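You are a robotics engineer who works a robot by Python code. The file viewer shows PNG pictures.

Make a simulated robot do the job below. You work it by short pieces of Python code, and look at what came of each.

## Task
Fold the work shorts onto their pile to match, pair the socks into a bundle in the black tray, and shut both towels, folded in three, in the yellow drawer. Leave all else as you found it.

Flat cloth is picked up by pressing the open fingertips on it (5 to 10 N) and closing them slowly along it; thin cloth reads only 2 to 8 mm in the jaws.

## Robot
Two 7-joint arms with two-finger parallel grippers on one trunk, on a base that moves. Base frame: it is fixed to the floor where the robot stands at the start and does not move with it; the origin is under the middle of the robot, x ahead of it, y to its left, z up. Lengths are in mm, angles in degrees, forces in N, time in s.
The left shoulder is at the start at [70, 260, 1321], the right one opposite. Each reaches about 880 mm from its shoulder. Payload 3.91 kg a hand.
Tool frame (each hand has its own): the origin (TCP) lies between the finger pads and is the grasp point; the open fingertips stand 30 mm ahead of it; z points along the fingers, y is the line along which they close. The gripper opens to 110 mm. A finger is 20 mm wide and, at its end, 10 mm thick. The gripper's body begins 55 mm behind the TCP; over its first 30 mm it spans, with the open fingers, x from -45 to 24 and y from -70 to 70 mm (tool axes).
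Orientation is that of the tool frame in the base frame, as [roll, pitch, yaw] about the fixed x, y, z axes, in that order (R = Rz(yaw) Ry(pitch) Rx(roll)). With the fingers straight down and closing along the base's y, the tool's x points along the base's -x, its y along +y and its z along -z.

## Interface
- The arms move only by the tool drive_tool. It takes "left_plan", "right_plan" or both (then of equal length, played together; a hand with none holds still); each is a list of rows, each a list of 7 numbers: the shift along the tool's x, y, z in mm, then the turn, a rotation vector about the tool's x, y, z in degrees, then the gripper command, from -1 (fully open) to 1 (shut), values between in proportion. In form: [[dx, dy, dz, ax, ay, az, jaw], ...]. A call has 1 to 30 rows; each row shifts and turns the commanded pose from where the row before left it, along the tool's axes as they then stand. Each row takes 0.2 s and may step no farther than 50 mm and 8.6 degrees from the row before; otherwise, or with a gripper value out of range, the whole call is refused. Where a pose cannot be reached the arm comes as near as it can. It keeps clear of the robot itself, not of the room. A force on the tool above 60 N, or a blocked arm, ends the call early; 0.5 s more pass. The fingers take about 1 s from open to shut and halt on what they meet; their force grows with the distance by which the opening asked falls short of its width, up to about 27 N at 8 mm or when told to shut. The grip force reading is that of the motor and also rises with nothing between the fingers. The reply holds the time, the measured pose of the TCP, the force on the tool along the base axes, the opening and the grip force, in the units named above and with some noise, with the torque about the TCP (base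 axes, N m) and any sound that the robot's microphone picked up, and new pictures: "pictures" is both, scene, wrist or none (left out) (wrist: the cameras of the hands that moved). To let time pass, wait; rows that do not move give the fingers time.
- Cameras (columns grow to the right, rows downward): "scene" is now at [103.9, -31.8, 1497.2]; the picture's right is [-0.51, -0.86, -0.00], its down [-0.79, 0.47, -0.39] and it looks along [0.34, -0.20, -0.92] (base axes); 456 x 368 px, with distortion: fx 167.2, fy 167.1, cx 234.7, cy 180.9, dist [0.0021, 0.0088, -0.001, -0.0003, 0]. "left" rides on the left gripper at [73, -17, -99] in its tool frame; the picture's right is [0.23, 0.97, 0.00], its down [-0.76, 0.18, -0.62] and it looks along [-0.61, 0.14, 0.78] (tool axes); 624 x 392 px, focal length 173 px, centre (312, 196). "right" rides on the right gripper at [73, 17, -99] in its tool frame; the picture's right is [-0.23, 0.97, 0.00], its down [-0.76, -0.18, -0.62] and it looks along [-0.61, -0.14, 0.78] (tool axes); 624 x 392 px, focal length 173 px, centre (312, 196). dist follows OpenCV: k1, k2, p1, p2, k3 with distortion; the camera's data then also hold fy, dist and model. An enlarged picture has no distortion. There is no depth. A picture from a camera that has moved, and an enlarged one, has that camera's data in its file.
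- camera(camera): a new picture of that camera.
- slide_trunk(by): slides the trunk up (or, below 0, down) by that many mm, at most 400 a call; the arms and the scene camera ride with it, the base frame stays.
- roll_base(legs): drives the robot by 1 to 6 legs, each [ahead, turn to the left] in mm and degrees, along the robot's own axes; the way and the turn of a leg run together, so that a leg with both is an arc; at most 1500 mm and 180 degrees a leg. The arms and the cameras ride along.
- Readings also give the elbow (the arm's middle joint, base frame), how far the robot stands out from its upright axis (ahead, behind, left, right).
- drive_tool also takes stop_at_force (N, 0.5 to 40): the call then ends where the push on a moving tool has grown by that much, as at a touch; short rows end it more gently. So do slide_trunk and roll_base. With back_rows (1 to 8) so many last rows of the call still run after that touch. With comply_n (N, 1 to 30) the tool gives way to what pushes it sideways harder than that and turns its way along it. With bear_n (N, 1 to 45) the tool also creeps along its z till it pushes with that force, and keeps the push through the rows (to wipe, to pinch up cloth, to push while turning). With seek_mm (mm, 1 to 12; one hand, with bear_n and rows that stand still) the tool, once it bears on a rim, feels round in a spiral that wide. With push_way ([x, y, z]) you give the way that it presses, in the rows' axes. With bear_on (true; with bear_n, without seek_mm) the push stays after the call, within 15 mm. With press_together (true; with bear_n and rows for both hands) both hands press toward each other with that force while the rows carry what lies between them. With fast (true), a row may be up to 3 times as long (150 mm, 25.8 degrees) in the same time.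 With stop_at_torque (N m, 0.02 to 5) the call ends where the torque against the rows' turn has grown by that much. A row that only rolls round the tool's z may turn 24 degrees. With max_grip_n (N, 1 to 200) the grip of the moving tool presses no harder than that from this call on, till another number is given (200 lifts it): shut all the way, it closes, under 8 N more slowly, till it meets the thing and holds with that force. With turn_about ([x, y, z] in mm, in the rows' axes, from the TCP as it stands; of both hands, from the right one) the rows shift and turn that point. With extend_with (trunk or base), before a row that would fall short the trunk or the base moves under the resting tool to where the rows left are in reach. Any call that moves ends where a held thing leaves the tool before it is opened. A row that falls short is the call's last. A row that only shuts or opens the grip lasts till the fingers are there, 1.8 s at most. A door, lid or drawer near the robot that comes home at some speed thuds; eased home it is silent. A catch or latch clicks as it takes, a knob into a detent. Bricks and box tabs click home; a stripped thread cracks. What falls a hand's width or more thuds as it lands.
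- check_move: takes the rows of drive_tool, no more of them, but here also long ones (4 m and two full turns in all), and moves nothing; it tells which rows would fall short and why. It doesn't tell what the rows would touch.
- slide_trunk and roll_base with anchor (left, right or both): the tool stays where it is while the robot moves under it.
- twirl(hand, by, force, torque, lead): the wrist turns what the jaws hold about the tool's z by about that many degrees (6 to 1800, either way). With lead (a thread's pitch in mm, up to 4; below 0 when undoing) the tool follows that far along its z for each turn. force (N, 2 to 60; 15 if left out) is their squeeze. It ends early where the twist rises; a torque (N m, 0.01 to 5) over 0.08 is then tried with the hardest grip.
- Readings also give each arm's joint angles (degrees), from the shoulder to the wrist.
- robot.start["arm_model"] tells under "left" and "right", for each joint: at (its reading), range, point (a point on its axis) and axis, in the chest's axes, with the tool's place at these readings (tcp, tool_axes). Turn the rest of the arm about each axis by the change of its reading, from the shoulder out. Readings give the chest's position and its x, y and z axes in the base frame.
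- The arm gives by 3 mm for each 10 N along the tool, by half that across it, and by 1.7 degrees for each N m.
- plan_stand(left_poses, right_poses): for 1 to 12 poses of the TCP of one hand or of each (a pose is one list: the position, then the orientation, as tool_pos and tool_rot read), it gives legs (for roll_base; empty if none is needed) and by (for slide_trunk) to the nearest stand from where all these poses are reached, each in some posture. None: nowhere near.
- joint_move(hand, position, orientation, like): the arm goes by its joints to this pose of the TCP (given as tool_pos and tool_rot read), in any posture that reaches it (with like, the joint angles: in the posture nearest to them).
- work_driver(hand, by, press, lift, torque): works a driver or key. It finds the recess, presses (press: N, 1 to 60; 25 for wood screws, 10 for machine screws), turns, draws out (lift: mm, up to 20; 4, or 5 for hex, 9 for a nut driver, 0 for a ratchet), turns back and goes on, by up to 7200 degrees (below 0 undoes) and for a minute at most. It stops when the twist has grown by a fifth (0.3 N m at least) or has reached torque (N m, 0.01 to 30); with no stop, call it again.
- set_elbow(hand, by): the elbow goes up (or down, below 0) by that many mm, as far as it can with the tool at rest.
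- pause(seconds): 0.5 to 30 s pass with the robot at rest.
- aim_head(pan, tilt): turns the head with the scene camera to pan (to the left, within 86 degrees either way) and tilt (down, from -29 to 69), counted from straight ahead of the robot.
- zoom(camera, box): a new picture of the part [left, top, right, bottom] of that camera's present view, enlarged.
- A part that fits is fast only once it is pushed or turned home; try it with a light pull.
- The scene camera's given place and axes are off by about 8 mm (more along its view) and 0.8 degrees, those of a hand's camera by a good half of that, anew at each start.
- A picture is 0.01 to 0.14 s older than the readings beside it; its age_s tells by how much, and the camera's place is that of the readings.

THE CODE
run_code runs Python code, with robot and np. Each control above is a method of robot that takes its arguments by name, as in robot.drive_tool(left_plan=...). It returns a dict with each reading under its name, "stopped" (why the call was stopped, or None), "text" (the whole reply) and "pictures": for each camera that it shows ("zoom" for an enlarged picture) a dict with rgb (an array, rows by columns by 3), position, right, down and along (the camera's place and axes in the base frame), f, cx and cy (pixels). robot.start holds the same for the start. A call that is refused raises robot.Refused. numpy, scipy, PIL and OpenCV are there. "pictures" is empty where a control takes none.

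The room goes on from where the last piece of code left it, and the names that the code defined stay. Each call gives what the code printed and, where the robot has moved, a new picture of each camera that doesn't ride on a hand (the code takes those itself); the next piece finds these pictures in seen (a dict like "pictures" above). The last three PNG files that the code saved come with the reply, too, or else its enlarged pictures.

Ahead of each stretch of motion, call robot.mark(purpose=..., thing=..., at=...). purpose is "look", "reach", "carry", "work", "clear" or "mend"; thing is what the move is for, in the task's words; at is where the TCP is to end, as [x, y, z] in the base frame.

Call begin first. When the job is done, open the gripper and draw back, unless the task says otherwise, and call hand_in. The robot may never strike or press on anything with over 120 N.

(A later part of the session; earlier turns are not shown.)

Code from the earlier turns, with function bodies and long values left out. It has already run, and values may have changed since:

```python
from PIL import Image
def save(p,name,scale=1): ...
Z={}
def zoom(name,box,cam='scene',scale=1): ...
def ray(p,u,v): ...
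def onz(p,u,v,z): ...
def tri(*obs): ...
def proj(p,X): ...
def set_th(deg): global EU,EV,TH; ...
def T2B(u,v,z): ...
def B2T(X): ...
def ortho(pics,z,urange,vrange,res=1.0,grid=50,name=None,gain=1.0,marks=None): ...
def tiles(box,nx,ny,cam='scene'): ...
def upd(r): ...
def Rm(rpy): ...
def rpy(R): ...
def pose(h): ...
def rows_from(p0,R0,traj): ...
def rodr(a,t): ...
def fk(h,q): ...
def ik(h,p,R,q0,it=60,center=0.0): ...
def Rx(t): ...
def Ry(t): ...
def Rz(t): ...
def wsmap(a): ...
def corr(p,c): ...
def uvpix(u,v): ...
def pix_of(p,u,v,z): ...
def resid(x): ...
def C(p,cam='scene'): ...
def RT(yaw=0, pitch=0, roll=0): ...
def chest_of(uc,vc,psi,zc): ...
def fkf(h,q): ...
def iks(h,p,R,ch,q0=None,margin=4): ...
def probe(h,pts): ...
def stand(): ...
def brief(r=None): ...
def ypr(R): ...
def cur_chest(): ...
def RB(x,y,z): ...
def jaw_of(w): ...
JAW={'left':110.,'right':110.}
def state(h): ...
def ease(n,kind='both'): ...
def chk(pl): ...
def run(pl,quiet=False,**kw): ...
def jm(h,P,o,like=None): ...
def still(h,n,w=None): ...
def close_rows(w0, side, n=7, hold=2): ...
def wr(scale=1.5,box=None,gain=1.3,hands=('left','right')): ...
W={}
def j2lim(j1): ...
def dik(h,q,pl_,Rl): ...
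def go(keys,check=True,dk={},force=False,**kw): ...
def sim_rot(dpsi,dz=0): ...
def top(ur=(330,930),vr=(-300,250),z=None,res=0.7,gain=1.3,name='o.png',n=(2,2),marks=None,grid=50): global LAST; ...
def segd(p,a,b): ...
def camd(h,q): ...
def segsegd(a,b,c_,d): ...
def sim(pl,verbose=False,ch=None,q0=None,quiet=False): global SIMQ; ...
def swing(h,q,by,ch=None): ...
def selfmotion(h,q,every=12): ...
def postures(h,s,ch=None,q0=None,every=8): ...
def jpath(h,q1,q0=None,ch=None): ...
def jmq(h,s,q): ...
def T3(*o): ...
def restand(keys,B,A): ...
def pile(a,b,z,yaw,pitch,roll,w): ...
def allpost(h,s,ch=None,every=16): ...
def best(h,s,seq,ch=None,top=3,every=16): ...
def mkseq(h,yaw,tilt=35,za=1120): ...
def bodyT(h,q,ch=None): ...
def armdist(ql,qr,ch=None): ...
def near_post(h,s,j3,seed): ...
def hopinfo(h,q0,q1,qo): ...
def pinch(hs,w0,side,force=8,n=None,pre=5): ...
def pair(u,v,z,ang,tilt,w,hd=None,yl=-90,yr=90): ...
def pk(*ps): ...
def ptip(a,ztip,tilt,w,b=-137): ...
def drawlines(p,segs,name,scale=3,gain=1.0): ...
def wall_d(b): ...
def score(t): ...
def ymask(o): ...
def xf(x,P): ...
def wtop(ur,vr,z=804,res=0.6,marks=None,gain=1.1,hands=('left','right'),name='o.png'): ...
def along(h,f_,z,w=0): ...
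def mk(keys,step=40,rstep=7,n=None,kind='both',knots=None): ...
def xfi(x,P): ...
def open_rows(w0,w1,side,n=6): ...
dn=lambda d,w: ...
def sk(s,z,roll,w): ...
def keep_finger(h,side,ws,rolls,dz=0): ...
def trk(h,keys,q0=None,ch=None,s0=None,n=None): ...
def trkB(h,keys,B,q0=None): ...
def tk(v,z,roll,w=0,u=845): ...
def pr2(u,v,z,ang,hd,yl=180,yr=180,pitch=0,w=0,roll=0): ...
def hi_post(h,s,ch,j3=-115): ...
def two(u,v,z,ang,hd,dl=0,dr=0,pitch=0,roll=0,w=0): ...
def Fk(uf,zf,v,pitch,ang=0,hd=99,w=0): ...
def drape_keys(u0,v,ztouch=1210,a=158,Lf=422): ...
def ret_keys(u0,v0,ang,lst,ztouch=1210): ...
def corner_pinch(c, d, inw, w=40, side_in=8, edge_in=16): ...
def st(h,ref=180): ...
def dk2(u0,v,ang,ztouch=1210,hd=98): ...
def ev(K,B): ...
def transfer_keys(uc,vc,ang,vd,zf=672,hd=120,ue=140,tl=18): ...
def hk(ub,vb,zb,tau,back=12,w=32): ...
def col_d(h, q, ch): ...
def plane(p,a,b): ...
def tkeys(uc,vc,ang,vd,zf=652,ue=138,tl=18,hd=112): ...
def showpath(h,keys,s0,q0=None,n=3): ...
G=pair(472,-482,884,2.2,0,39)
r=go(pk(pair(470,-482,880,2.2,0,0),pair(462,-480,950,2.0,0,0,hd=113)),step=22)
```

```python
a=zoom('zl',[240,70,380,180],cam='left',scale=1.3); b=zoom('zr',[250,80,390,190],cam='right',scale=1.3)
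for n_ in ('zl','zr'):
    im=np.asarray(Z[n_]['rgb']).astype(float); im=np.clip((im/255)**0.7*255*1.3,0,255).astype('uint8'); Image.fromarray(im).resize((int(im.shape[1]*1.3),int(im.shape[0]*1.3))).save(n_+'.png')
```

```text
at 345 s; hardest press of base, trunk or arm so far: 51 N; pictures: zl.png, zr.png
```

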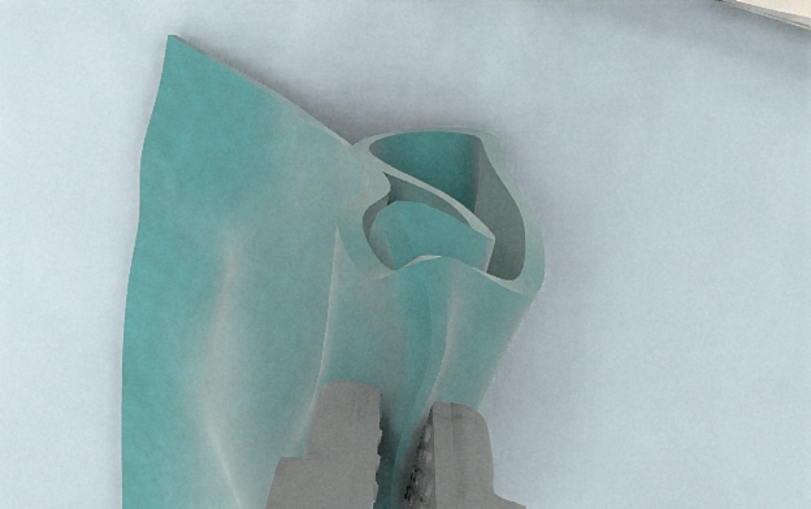

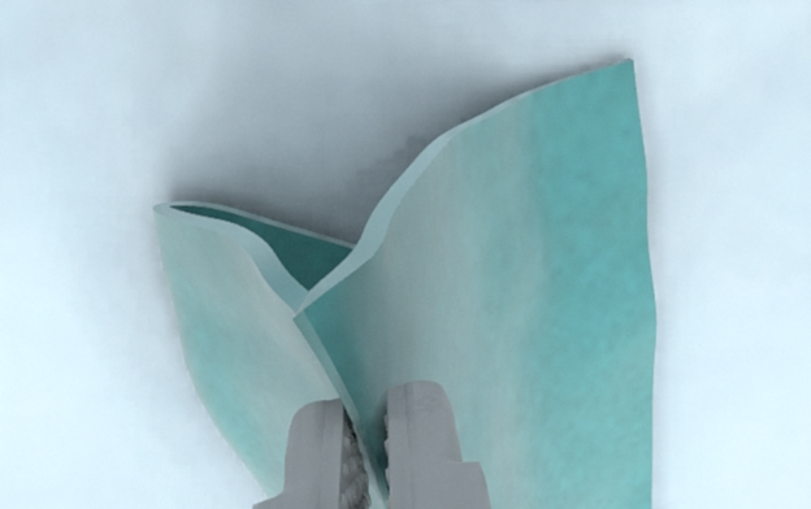

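```python
def tp(ut,v,zt,tau,ang=0,w=0,hd=113):
    t=np.radians(tau); return pair(ut-30*np.sin(t),v,zt+30*np.cos(t),ang,tau,w,hd)
VD=-380
KA=[tp(430,-465,968,2,1.5),tp(350,-415,975,5,0.5),tp(272,VD,945,8),tp(272,VD,830,10)]
KB=[tp(255,VD,782,12),tp(200,VD,728,15),tp(152,VD,686,18),tp(130,VD,669,19)]
pl=mk(pk(*KA,*KB),step=30); chk(pl); sim(pl,verbose=True)
```

```text
24 rows: every row is in reach
    l [ 455. -366.  955.] [88, 5, -107, 73, -73, 3, 86] 0 cam 183
    l [ 447. -362.  974.] [90, 6, -105, 77, -75, 2, 89] 0 cam 182
    l [ 434. -356.  994.] [92, 8, -104, 84, -77, 1, 93] 0 cam 181
    l [ 417. -347. 1000.] [92, 10, -103, 91, -78, -1, 98] 0 cam 181
    l [ 395. -333. 1003.] [92, 12, -102, 99, -79, -3, 104] 0 cam 182
    l [ 372. -317. 1004.] [92, 13, -102, 107, -80, -5, 110] 0 cam 183
    l [ 348. -303. 1005.] [92, 14, -102, 114, -81, -7, 116] 0 cam 184
    l [ 321. -290. 1002.] [92, 14, -102, 122, -82, -10, 123] 0 cam 185
    l [ 291. -277.  993.] [91, 12, -105, 129, -82, -13, 132] 0 cam 188
    l [ 271. -268.  981.] [90, 10, -108, 133, -82, -17, 138] 0 cam 190
    l [ 268. -267.  966.] [89, 9, -109, 132, -82, -20, 139] 0 cam 191
    l [ 267. -267.  942.] [85, 9, -111, 129, -82, -24, 137] 0 cam 192
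    l [ 267. -267.  911.] [81, 9, -114, 125, -81, -28, 134] 0 cam 192
    l [ 267. -267.  880.] [77, 9, -115, 121, -79, -32, 130] 0 cam 192
    l [ 266. -267.  852.] [74, 9, -117, 117, -77, -36, 126] 0 cam 191
    l [ 257. -267.  826.] [70, 8, -119, 114, -76, -40, 125] 0 cam 191
    l [ 243. -267.  803.] [67, 6, -121, 112, -75, -44, 126] 0 cam 191
    l [ 224. -267.  784.] [64, 4, -123, 110, -75, -47, 128] 0 cam 190
    l [ 202. -267.  766.] [60, 1, -125, 108, -76, -51, 131] 0 cam 191
    l [ 182. -267.  748.] [57, -1, -128, 105, -77, -54, 134] 0 cam 190
    l [ 161. -267.  730.] [53, -4, -130, 102, -78, -57, 136] 0 cam 190
    l [ 141. -267.  713.] [49, -6, -132, 98, -79, -59, 138] 0 cam 190
    l [ 127. -267.  703.] [47, -7, -133, 96, -79, -61, 138] 0 cam 189
    l [ 120. -267.  697.] [46, -8, -133, 95, -79, -61, 139] 0 cam 189
  sim left chest margin 9.0 cam 181 err 0 qmin [46, -8, -133, 73, -82, -61, 86] qmax [92, 14, -102, 133, -73, 3, 139] elbow zmin 1035 vmin -187
    r [ 463. -592.  954.] [89, 7, -114, 56, -70, 13, 34] 0 cam 189
    r [ 455. -589.  973.] [91, 9, -111, 62, -71, 10, 37] 0 cam 188
    r [ 440. -582.  994.] [93, 12, -109, 71, -73, 8, 43] 0 cam 187
    r [ 422. -573. 1000.] [93, 15, -107, 79, -73, 4, 48] 0 cam 186
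    r [ 400. -559. 1003.] [93, 16, -105, 87, -74, 1, 55] 0 cam 184
    r [ 375. -543. 1004.] [93, 17, -104, 95, -75, -2, 62] 0 cam 183
    r [ 350. -529. 1005.] [93, 18, -103, 102, -76, -4, 68] 0 cam 182
    r [ 322. -516. 1002.] [92, 18, -103, 110, -76, -8, 76] 0 cam 182
    r [ 292. -503.  993.] [91, 17, -103, 117, -77, -12, 84] 0 cam 182
    r [ 271. -494.  981.] [90, 16, -105, 121, -77, -15, 89] 0 cam 182
    r [ 268. -493.  966.] [88, 15, -106, 121, -77, -18, 89] 0 cam 182
    r [ 267. -493.  942.] [85, 15, -107, 119, -75, -22, 87] 0 cam 182
    r [ 267. -493.  911.] [81, 15, -109, 115, -73, -26, 83] 0 cam 182
    r [ 267. -493.  880.] [77, 15, -110, 112, -70, -29, 79] 0 cam 180
    r [ 266. -493.  852.] [74, 15, -112, 108, -67, -33, 75] 0 cam 178
    r [ 257. -493.  826.] [71, 16, -113, 107, -64, -37, 72] 0 cam 175
    r [ 243. -493.  803.] [68, 16, -115, 106, -60, -41, 70] 0 cam 173
    r [ 224. -493.  784.] [65, 17, -117, 107, -57, -45, 68] 0 cam 169
    r [ 202. -493.  766.] [62, 18, -119, 107, -53, -50, 66] 0 cam 166
    r [ 182. -493.  748.] [59, 19, -121, 107, -48, -54, 62] 0 cam 161
    r [ 161. -493.  730.] [56, 20, -124, 107, -40, -58, 57] 0 cam 155
    r [ 141. -493.  713.] [54, 20, -129, 106, -30, -61, 52] 0 cam 150
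    r [ 127. -493.  703.] [53, 19, -133, 106, -23, -63, 48] 0 cam 147
    r [ 120. -493.  697.] [53, 19, -135, 105, -20, -63, 47] 0 cam 145
  sim right chest margin 28.9 cam 145 err 0 qmin [53, 7, -135, 56, -77, -63, 34] qmax [93, 20, -103, 121, -20, 13, 89] elbow zmin 1071 vmin -732
  arm-arm axis distance 186
at 345 s; hardest press of base, trunk or arm so far: 51 N; pictures: scene
```

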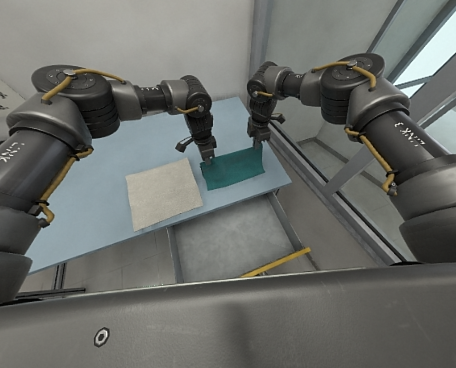

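```python
VD=-322
KA=[tp(432,-465,968,2,1.5),tp(350,-395,978,4,0.5),tp(274,VD-6,950,7),tp(270,VD,880,9),tp(271,VD,822,10)]
KB=[tp(255,VD,782,12),tp(200,VD,728,15),tp(152,VD,686,18),tp(130,VD,669,19)]
pl=mk(pk(*KA,*KB),step=30); a=chk(pl); b=sim(pl)
if a and b:
    r=go(pk(*KA),step=26,rstep=4)
wr(scale=1.4,gain=1.4)
p=zoom('z1',[160,160,290,265],scale=2)
```

```text
25 rows: every row is in reach
  sim left chest margin 17.3 cam 181 err 0 qmin [43, 1, -132, 73, -82, -69, 86] qmax [92, 19, -101, 139, -73, 3, 139] elbow zmin 1020 vmin -149
  sim right chest margin 24.6 cam 157 err 0 qmin [52, 6, -134, 56, -79, -64, 34] qmax [94, 15, -102, 117, -38, 12, 95] elbow zmin 1060 vmin -719
  arm-arm axis distance 180
19 rows: every row is in reach
  sim left chest margin 26.6 cam 181 err 0 qmin [72, 5, -118, 72, -82, -41, 86] qmax [92, 19, -101, 140, -73, 3, 138] elbow zmin 1185 vmin -150
  sim right chest margin 27.0 cam 181 err 0 qmin [74, 6, -114, 56, -79, -31, 34] qmax [94, 15, -102, 117, -69, 13, 95] elbow zmin 1194 vmin -719
  arm-arm axis distance 197
t 349.5 stand (np.float64(-107.5), np.float64(-281.6), np.float64(-15.6), 1311.9)
  left T [ 264.7 -209.4  851.4] ypr [-89.8   0.1   9.8] F [-0.4, -0.3, 0.3] w 7.2 g 20.8 q [78, 14, -127, 124, -67, -40, 125] elb [ 393.  -80. 1217.]
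  right T [ 265.3 -434.5  850.5] ypr [ 90.2  -0.4 -10.1] F [0.2, 0.4, 0.0] w 6.3 g 3.3 q [79, 3, -120, 105, -62, -29, 85] elb [ 246. -642. 1222.]
at 350 s; hardest press of base, trunk or arm so far: 51 N; pictures: scene, w.png, z1.png
```

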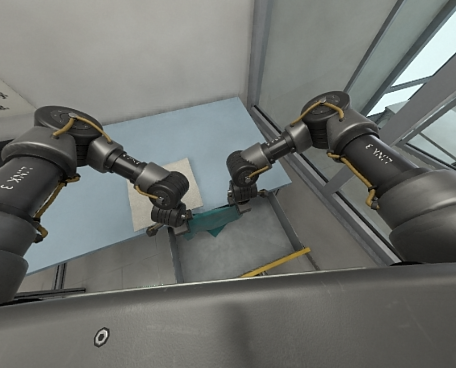

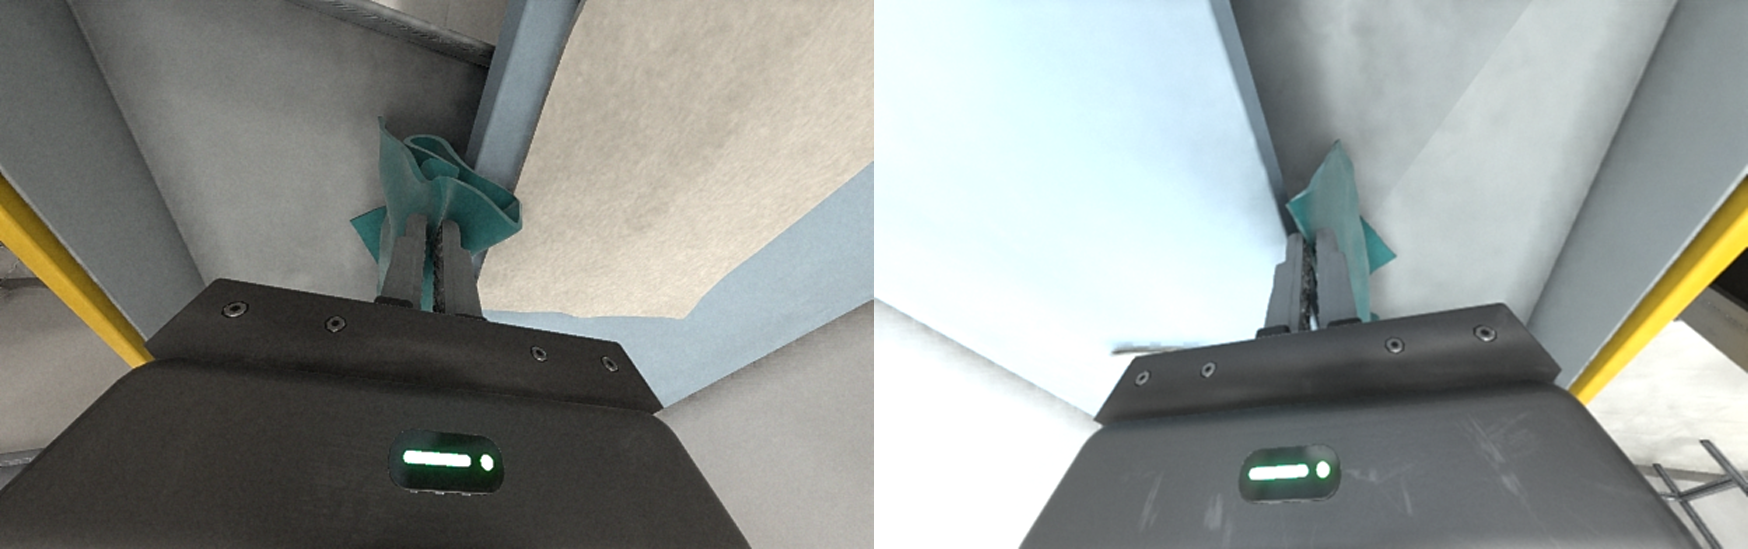

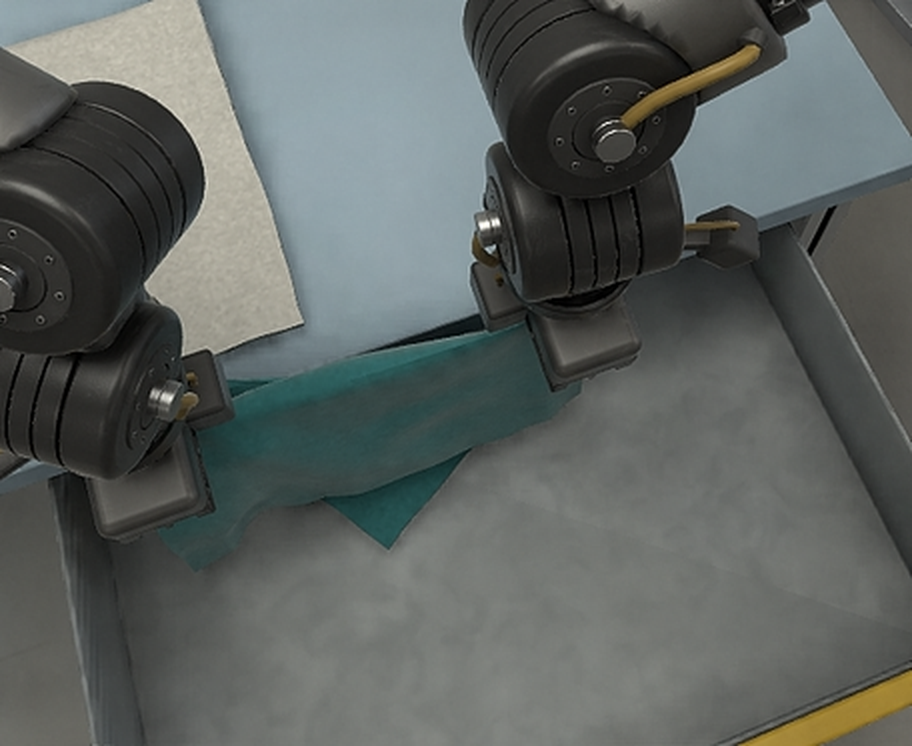

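```python
robot.mark(purpose='mend',thing='teal towel',at=T2B(450,-595,852).tolist())
KA=[tp(266,-330,900,7),tp(275,-400,1010,4),tp(340,-465,1082,2),tp(480,-482,1078,0)]
r=go(pk(*KA),step=30,rstep=4)
wr(scale=1.4,gain=1.3)
p=zoom('z1',[170,100,300,205],scale=2)
```

```text
19 rows: every row is in reach
  sim left chest margin 24.4 cam 177 err 0 qmin [79, 2, -127, 74, -71, -38, 87] qmax [112, 14, -105, 136, -68, 26, 137] elbow zmin 1225 vmin -157
  sim right chest margin 25.0 cam 183 err 0 qmin [80, 3, -121, 56, -74, -28, 36] qmax [110, 24, -107, 122, -63, 30, 93] elbow zmin 1229 vmin -763
  arm-arm axis distance 193
t 354.3 stand (np.float64(-107.5), np.float64(-281.6), np.float64(-15.7), 1311.2)
  left T [ 479.1 -370.1 1109.3] ypr [-89.9  -0.2   0.6] F [-0.2, -1.1, -0.2] w 7.2 g 21.0 q [110, 2, -117, 75, -70, 25, 88] elb [ 372. -156. 1428.]
  right T [ 479.7 -597.5 1108.3] ypr [89.8  0.2  0. ] F [-0.2, 0.5, -0.4] w 6.3 g 2.7 q [108, 4, -124, 58, -71, 32, 39] elb [ 241. -650. 1412.]
at 356 s; hardest press of base, trunk or arm so far: 51 N; pictures: scene, w.png, z1.png
```

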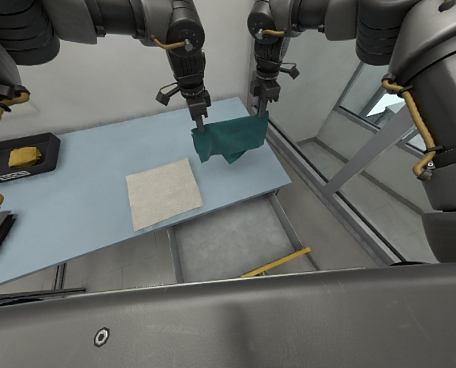

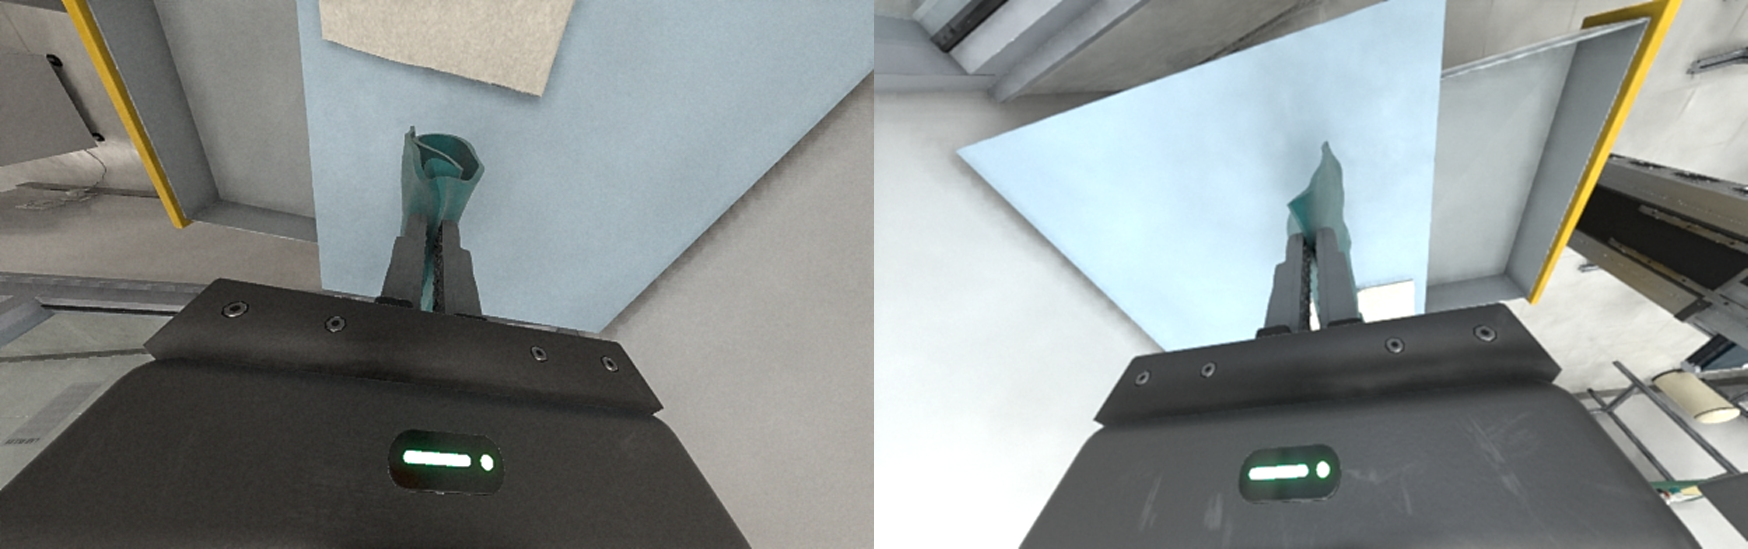

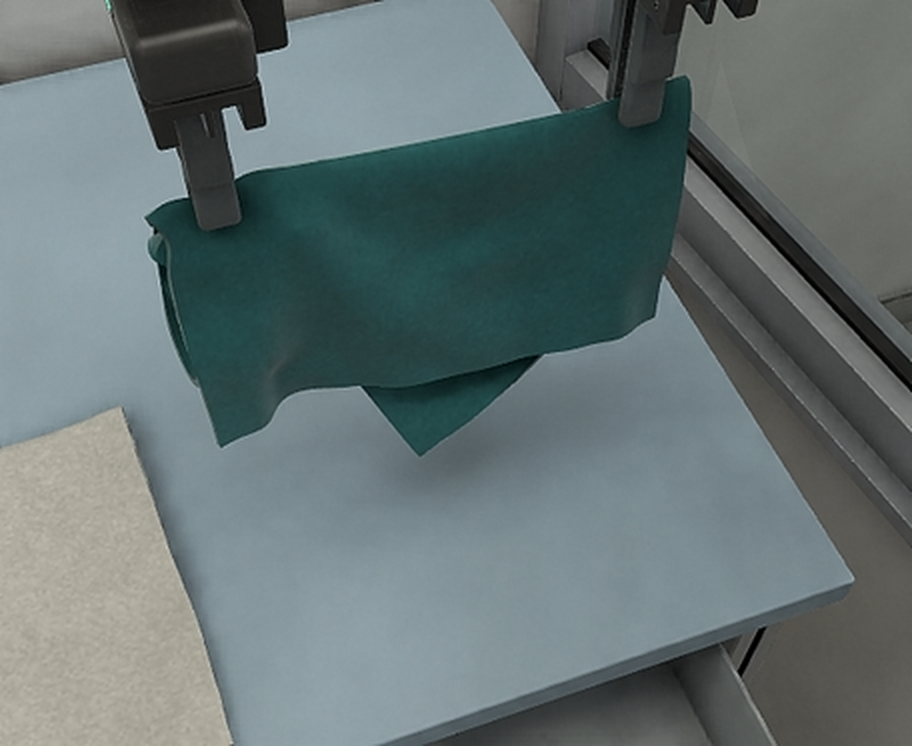

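```python
ph=C(Z['z1']); wl=C(W['left'],'left'); wr_=C(W['right'],'right')
print('flapL',T3((ph,222/2,446/2),(wl,412/1.4,127/1.4)))
print('loopL',T3((ph,197/2,386/2),(wl,428/1.4,134/1.4)))
print('flapR',T3((ph,655/2,317/2),(wr_,(1326-874)/1.4,143/1.4)))
for nm,(x,y) in dict(dangle=(421,456),flapmid=(400,388),flapL2=(300,392)).items():
    o,d=ray(ph,x/2,y/2); print(nm,[B2T(o+d*((u-o@EU)/(d@EU))).round().tolist() for u in (465,480,495)])
```

```text
flapL (array([ 451.8, -343. ,  928.9]), [3.9, 3.9])
loopL (array([ 468.5, -339.2,  966.6]), [3.7, 3.7])
flapR (array([ 456.3, -627.2,  933.4]), [4.3, 4.3])
dangle [[465.0, -475.0, 842.0], [480.0, -480.0, 820.0], [495.0, -485.0, 799.0]]
flapmid [[465.0, -463.0, 920.0], [480.0, -467.0, 901.0], [495.0, -472.0, 882.0]]
flapL2 [[465.0, -400.0, 942.0], [480.0, -403.0, 924.0], [495.0, -405.0, 906.0]]
at 356 s; hardest press of base, trunk or arm so far: 51 N; pictures: none, as the robot has not moved
```

```python
KB=[tp(466,-482,1046,0),tp(436,-482,1000,0),tp(418,-482,966,0),tp(432,-482,944,0),tp(462,-482,916,0)]
r=go(pk(*KB),step=20,rstep=4)
wr(scale=1.4,gain=1.3)
p=zoom('z1',[180,120,300,215],scale=2)
```

```text
12 rows: every row is in reach
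  sim left chest margin 23.1 cam 177 err 0 qmin [93, 1, -122, 73, -70, 10, 88] qmax [109, 4, -116, 87, -60, 25, 99] elbow zmin 1318 vmin -169
  sim right chest margin 26.7 cam 187 err 0 qmin [92, 5, -125, 59, -70, 13, 39] qmax [107, 13, -120, 79, -60, 31, 51] elbow zmin 1308 vmin -710
  arm-arm axis distance 195
t 358.6 stand (np.float64(-107.5), np.float64(-281.6), np.float64(-15.7), 1312.1)
  left T [ 461.3 -368.6  945.4] ypr [-90.    0.4  -0.5] F [-0.6, -0.3, 0.3] w 6.9 g 20.6 q [93, 1, -122, 72, -60, 13, 89] elb [ 388. -166. 1317.]
  right T [ 462.1 -594.4  945.7] ypr [89.9  0.1  0.1] F [0.1, 0.1, -0.3] w 6.3 g 3.0 q [92, 6, -125, 59, -60, 19, 43] elb [ 252. -662. 1309.]
at 359 s; hardest press of base, trunk or arm so far: 51 N; pictures: scene, w.png, z1.png
```

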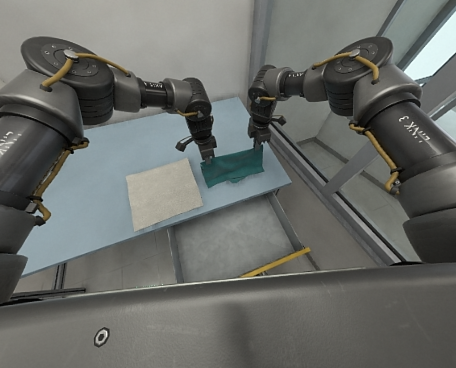

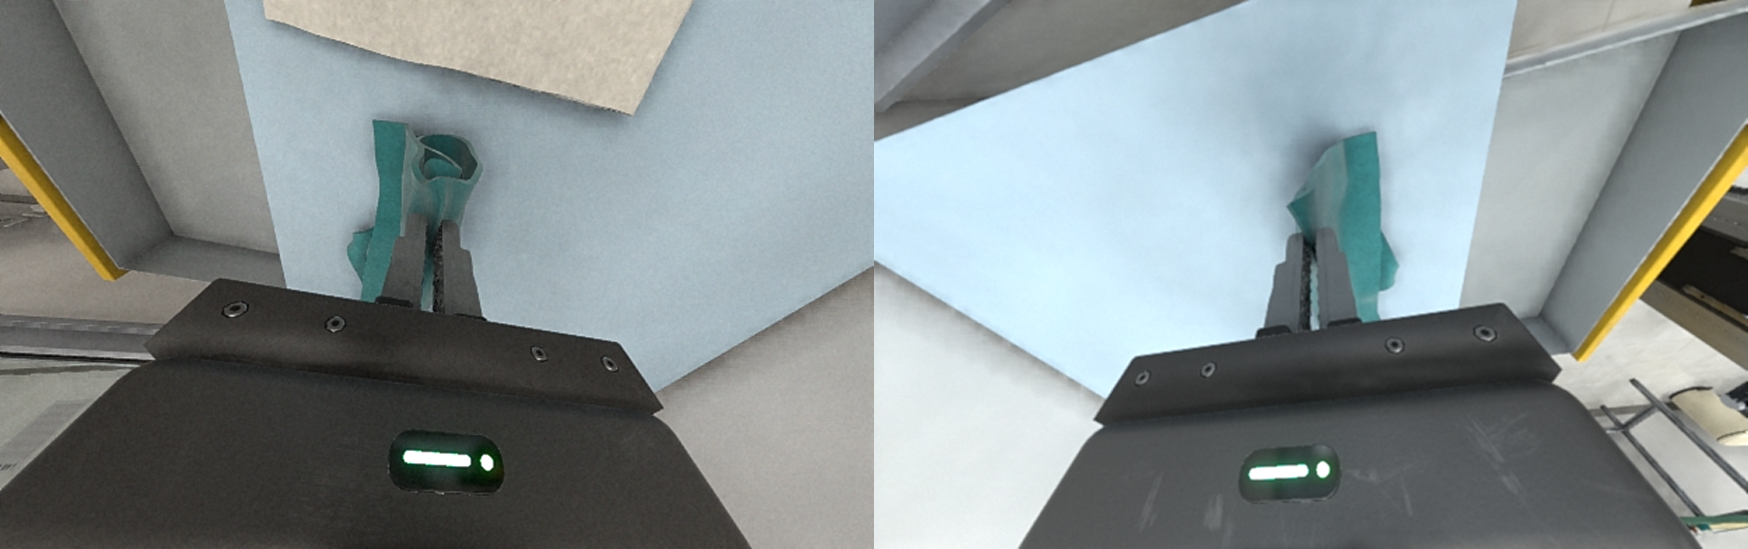

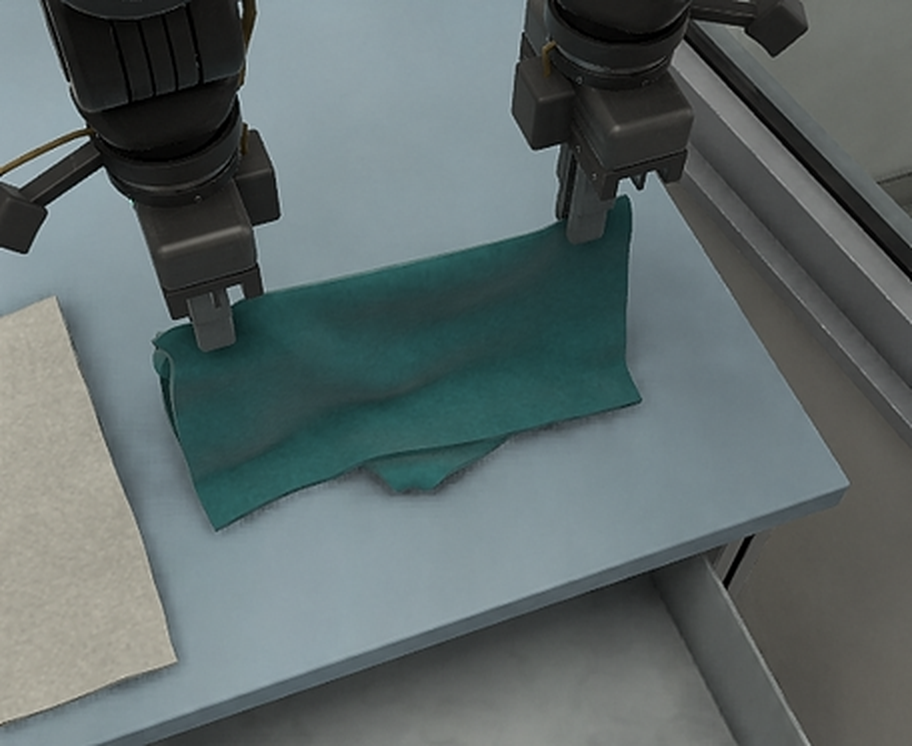

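```python
KC=[tp(450,-482,895,0),tp(446,-482,865,0),tp(450,-482,835,0)]
r=go(pk(*KC),step=16,rstep=4)
wr(scale=1.4,gain=1.3)
p=zoom('z1',[180,130,300,225],scale=2)
```

```text
6 rows: every row is in reach
  sim left chest margin 20.6 cam 183 err 0 qmin [85, -1, -126, 66, -60, 8, 87] qmax [93, 1, -122, 74, -55, 12, 90] elbow zmin 1258 vmin -182
  sim right chest margin 26.0 cam 188 err 0 qmin [84, 4, -128, 53, -60, 15, 41] qmax [92, 7, -125, 62, -54, 18, 44] elbow zmin 1251 vmin -671
  arm-arm axis distance 209
t 360.8 stand (np.float64(-107.5), np.float64(-281.6), np.float64(-15.6), 1312.0)
  left T [ 450.5 -369.4  865.3] ypr [-90.   -0.1  -0.3] F [-0.7, -0.5, 0.7] w 6.9 g 20.2 q [84, -1, -124, 65, -56, 8, 86] elb [ 378. -182. 1256.]
  right T [ 450.4 -595.3  865.3] ypr [90.3  0.  -0.4] F [0.1, 0.2, 0.1] w 6.3 g 3.1 q [83, 5, -124, 52, -57, 14, 39] elb [ 247. -655. 1246.]
at 361 s; hardest press of base, trunk or arm so far: 51 N; pictures: scene, w.png, z1.png
```

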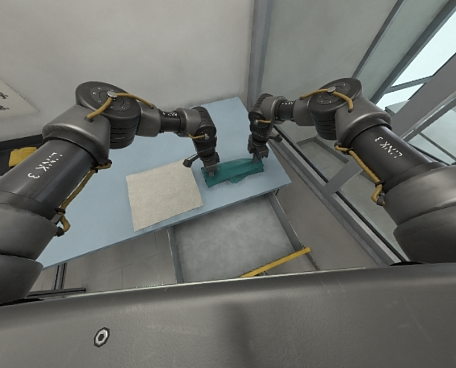

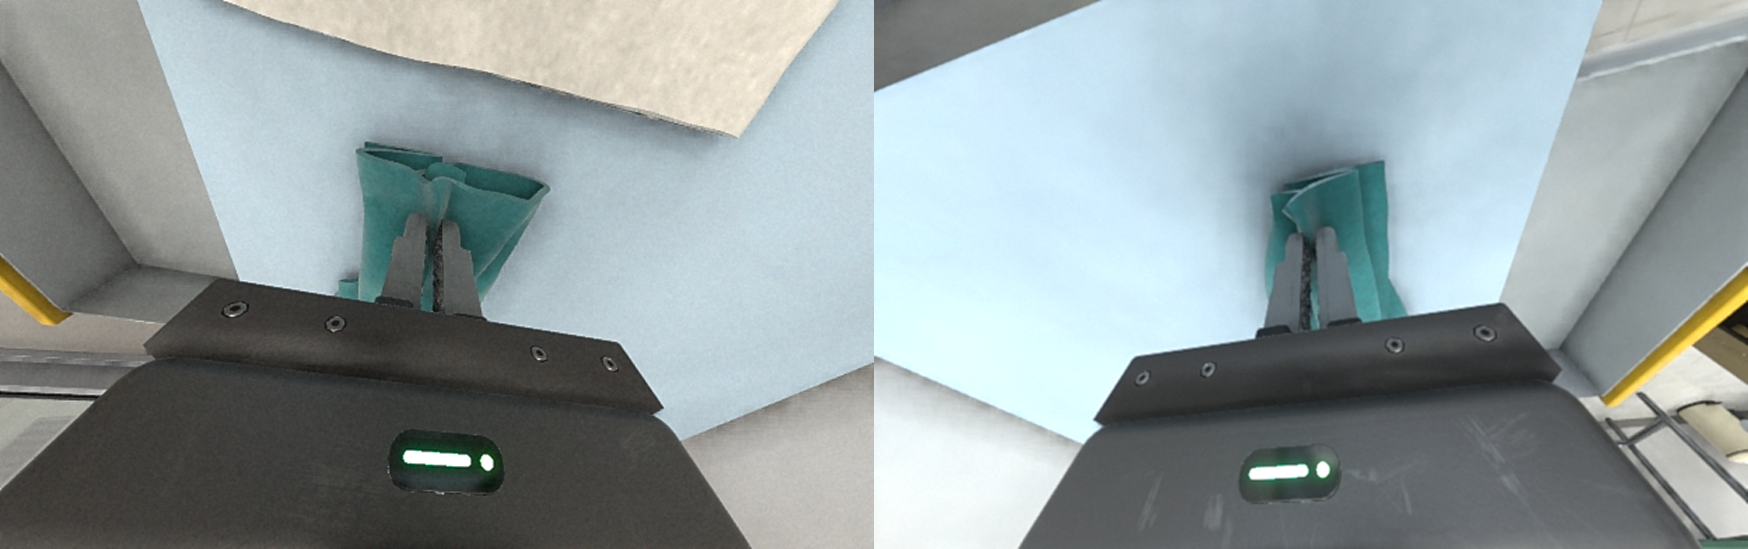

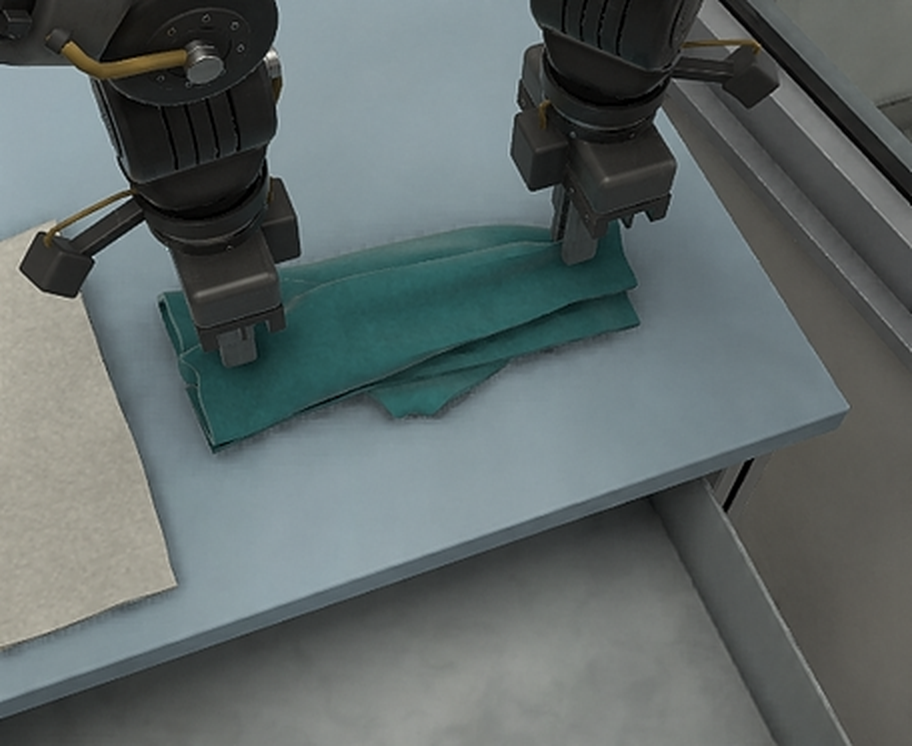

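```python
KC=[tp(490,-482,838,0),tp(535,-482,828,0)]
r=go(pk(*KC),step=18,rstep=4)
wr(scale=1.4,gain=1.3)
p=zoom('z1',[180,130,300,225],scale=2)
top((320,620),(-680,-290),z=804,res=0.5,gain=1.4);None
```

```text
6 rows: right hand would fall short: row 6 (row 6: the arm is stretched; short by 9.0 mm and 0.0 degrees; the last pose is in reach with the trunk moved by -50.0 mm; with extend_with the robot looks for a place from which the rows are in reach)
  sim left chest margin 9.9 cam 180 err 0 qmin [78, -12, -139, 28, -56, 10, 72] qmax [84, -2, -125, 63, -53, 32, 85] elbow zmin 1215 vmin -238
  sim right chest margin 11.0 cam 188 err 30 qmin [76, -10, -146, 18, -57, 16, 33] qmax [82, 3, -125, 49, -45, 42, 41] elbow zmin 1200 vmin -645
  arm-arm axis distance 177
NOT MOVED
at 361 s; hardest press of base, trunk or arm so far: 51 N; pictures: scene, w.png, z1.png, o.png
```

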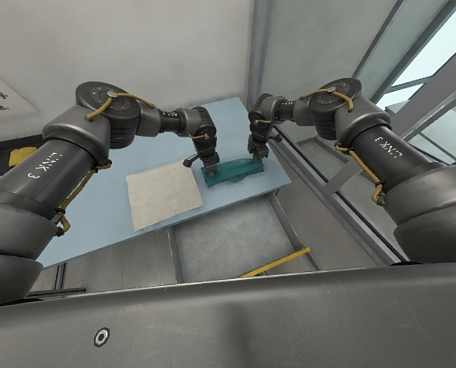

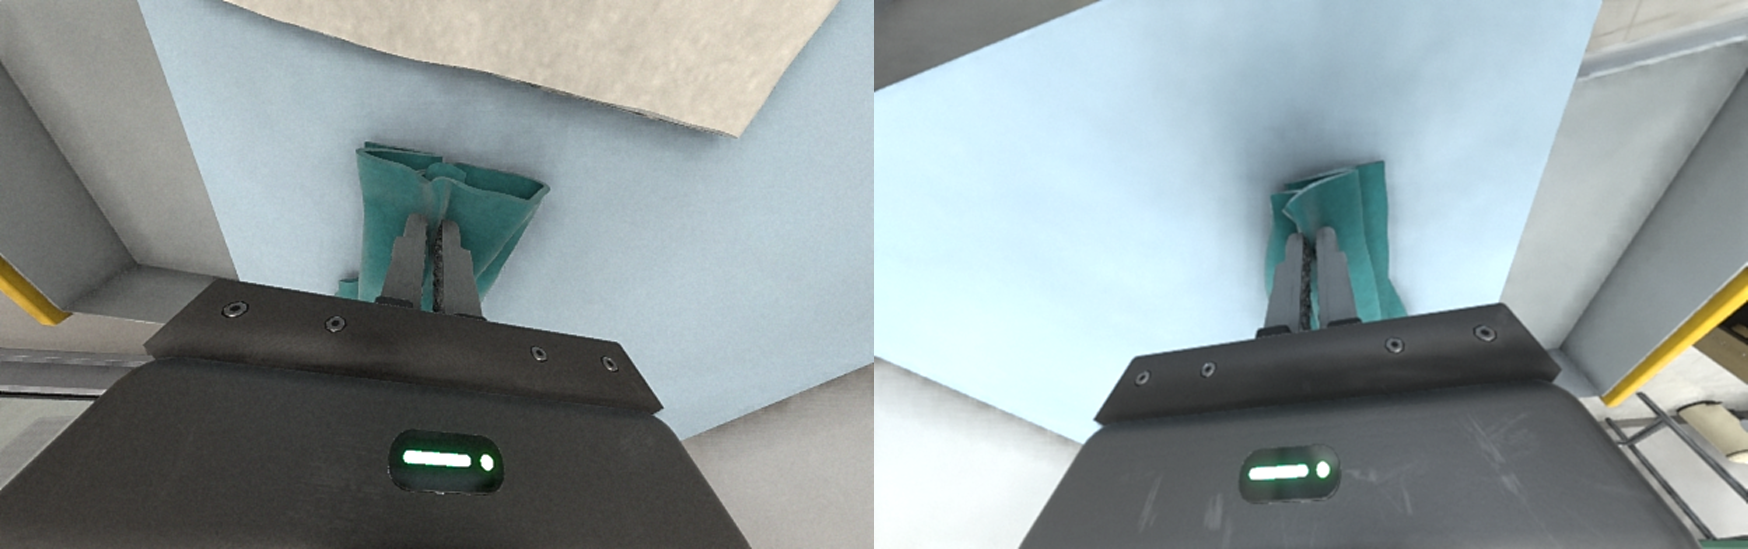

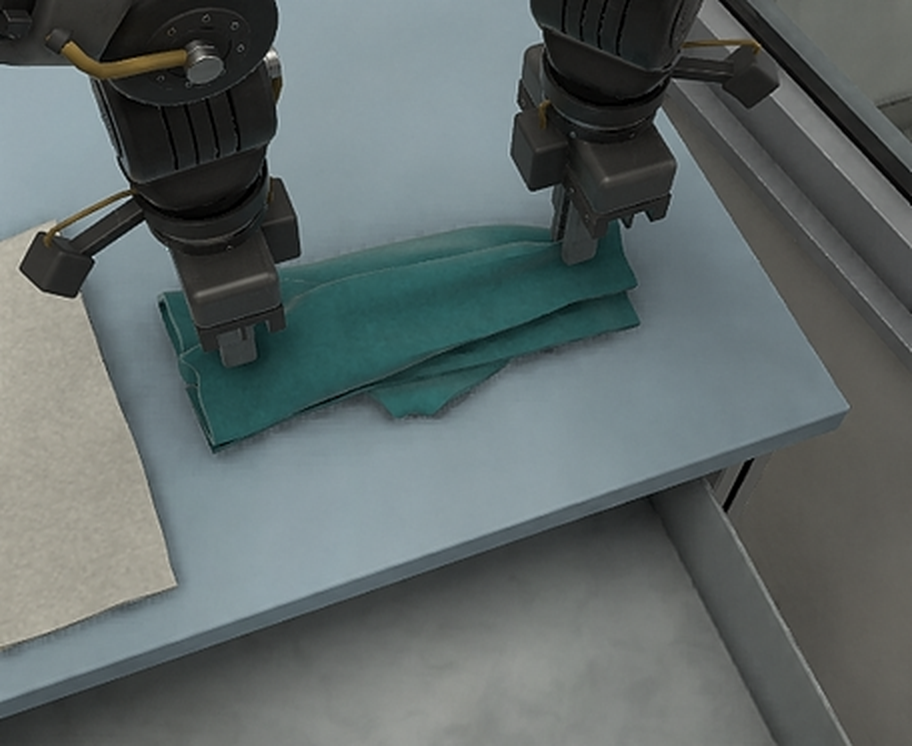

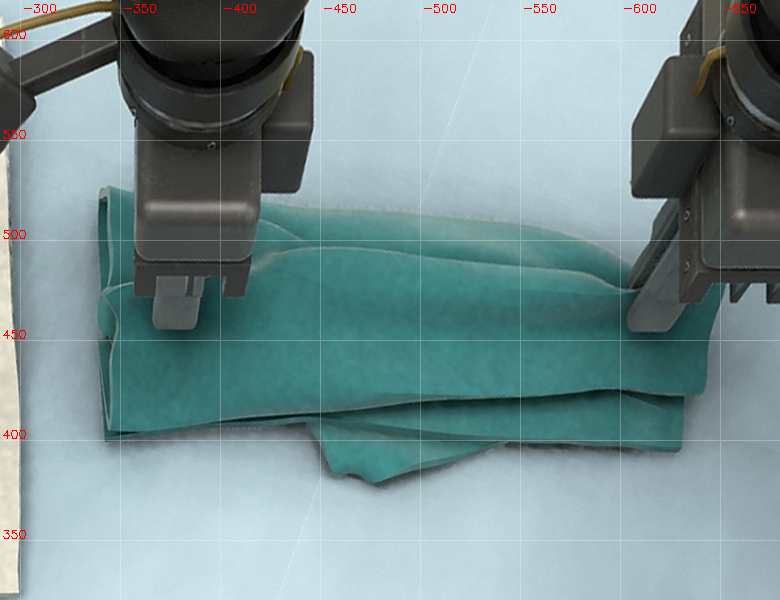

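```python
KC=[tp(490,-482,838,7),tp(536,-482,829,15)]
r=go(pk(*KC),step=16,rstep=4)
wr(scale=1.4,gain=1.3)
top((320,620),(-680,-290),z=804,res=0.5,gain=1.4);None
```

```text
6 rows: every row is in reach
  sim left chest margin 18.3 cam 184 err 0 qmin [83, -4, -130, 56, -56, 0, 83] qmax [85, -1, -125, 65, -51, 8, 86] elbow zmin 1246 vmin -195
  sim right chest margin 22.5 cam 188 err 0 qmin [79, 1, -126, 39, -56, 10, 35] qmax [83, 4, -124, 52, -44, 13, 39] elbow zmin 1221 vmin -654
  arm-arm axis distance 211
t 362.5 stand (np.float64(-107.5), np.float64(-281.6), np.float64(-15.7), 1311.4)
  left T [ 527.8 -369.1  858.5] ypr [-90.2  -0.1  15.2] F [-0.8, -0.4, 0.7] w 6.9 g 20.0 q [81, -2, -124, 55, -54, -4, 79] elb [ 373. -187. 1237.]
  right T [ 528.  -595.7  857.1] ypr [ 90.   -0.2 -14.7] F [0.1, 0.1, 0.0] w 6.3 g 3.5 q [79, 0, -125, 38, -45, 11, 35] elb [ 248. -627. 1220.]
at 363 s; hardest press of base, trunk or arm so far: 51 N; pictures: scene, w.png, o.png
```

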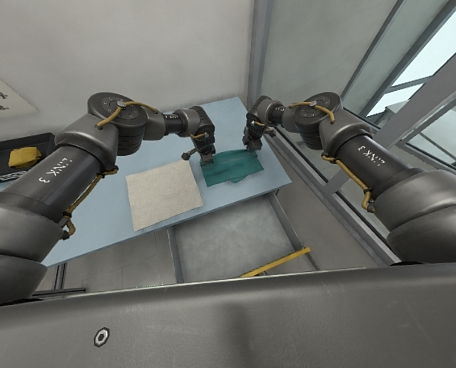

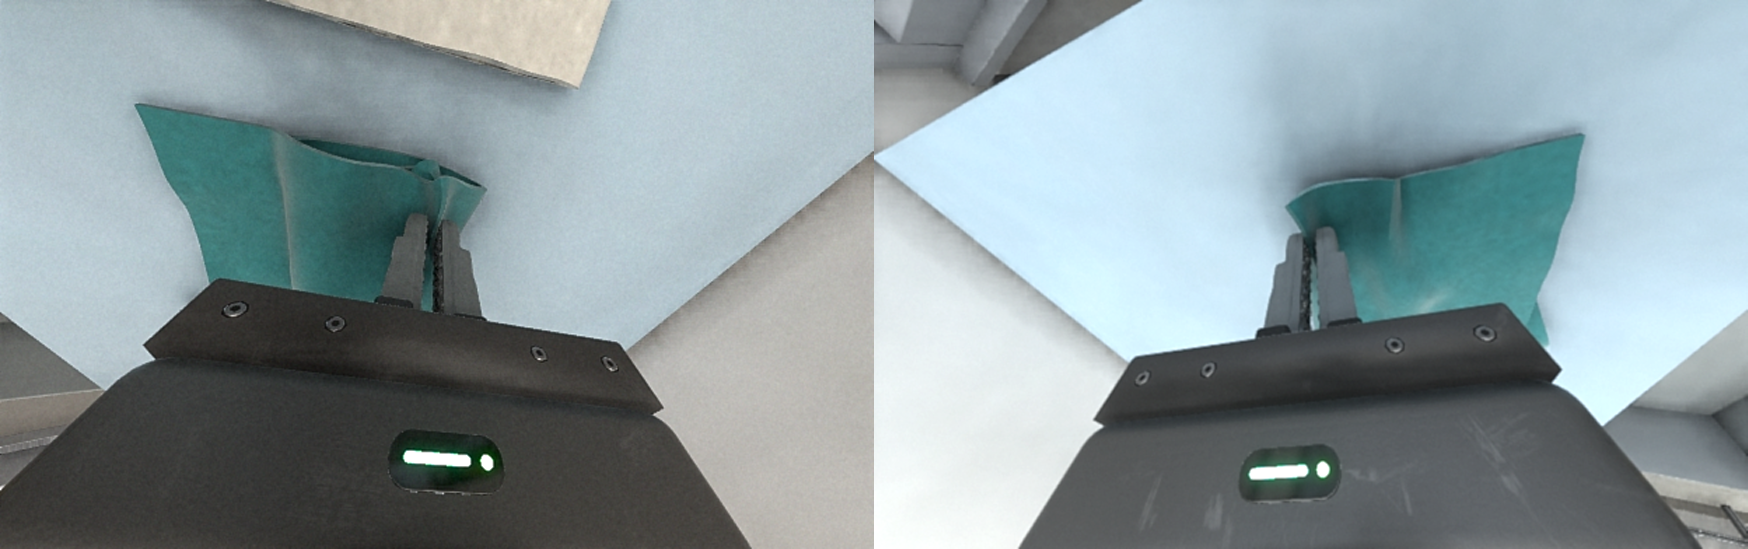

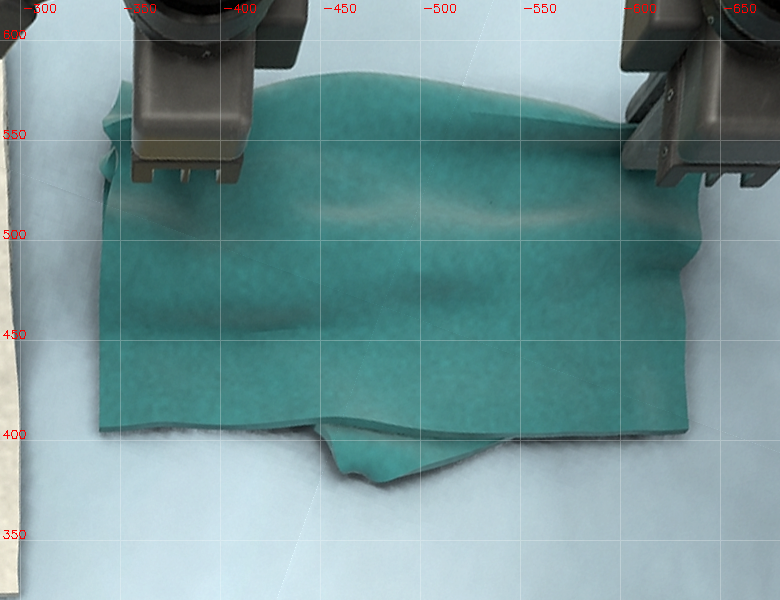

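```python
sl=st('left',270); sr=st('right',90)
def up(s,dz,w,du=0): 
    k=s.copy(); k[2]+=dz; k[0]+=du; k[6]=w; return k
r=run({h+'_plan':[[0,0,0,0,0,0,jaw_of(30)]] for h in ('left','right')},quiet=True)
keys={'left':[up(sl,32,34,-8),(455,-366,905,222,0,4,34),(416,-364,885,180,0,0,34)],
      'right':[up(sr,32,34,-8),(455,-600,905,138,0,-4,34),(414,-603,885,180,0,0,34)]}
r=go(keys,step=32,rstep=7)
wtop((370,490),{'left':(-460,-310),'right':(-660,-510)},z=804,res=0.25,marks=[keys['left'][-1][:2],keys['right'][-1][:2]],gain=1.5)
wr(scale=1.4,gain=1.4)
```

```text
19 rows: every row is in reach
  sim left chest margin 18.7 cam 185 err 0 qmin [82, -3, -137, 57, -58, -6, 12] qmax [93, 3, -121, 81, -44, 10, 83] elbow zmin 1245 vmin -191
  sim right chest margin 23.7 cam 187 err 0 qmin [80, 2, -145, 42, -48, 5, -30] qmax [95, 8, -122, 74, -37, 20, 38] elbow zmin 1230 vmin -680
  arm-arm axis distance 216
t 367.6 stand (np.float64(-107.5), np.float64(-281.6), np.float64(-15.6), 1311.9)
  left T [ 415.8 -363.5  884.9] ypr [179.8  -0.3   0. ] F [-0.7, -0.4, 0.2] w 33.9 g 0.0 q [89, 0, -127, 79, -53, 5, 7] elb [ 385. -173. 1288.]
  right T [ 413.8 -603.1  884.8] ypr [179.9  -0.   -0.3] F [0.4, 0.0, -0.2] w 33.3 g 0.0 q [88, 11, -127, 70, -53, 10, -42] elb [ 238. -696. 1282.]
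at 368 s; hardest press of base, trunk or arm so far: 51 N; pictures: scene, o.png, w.png
```

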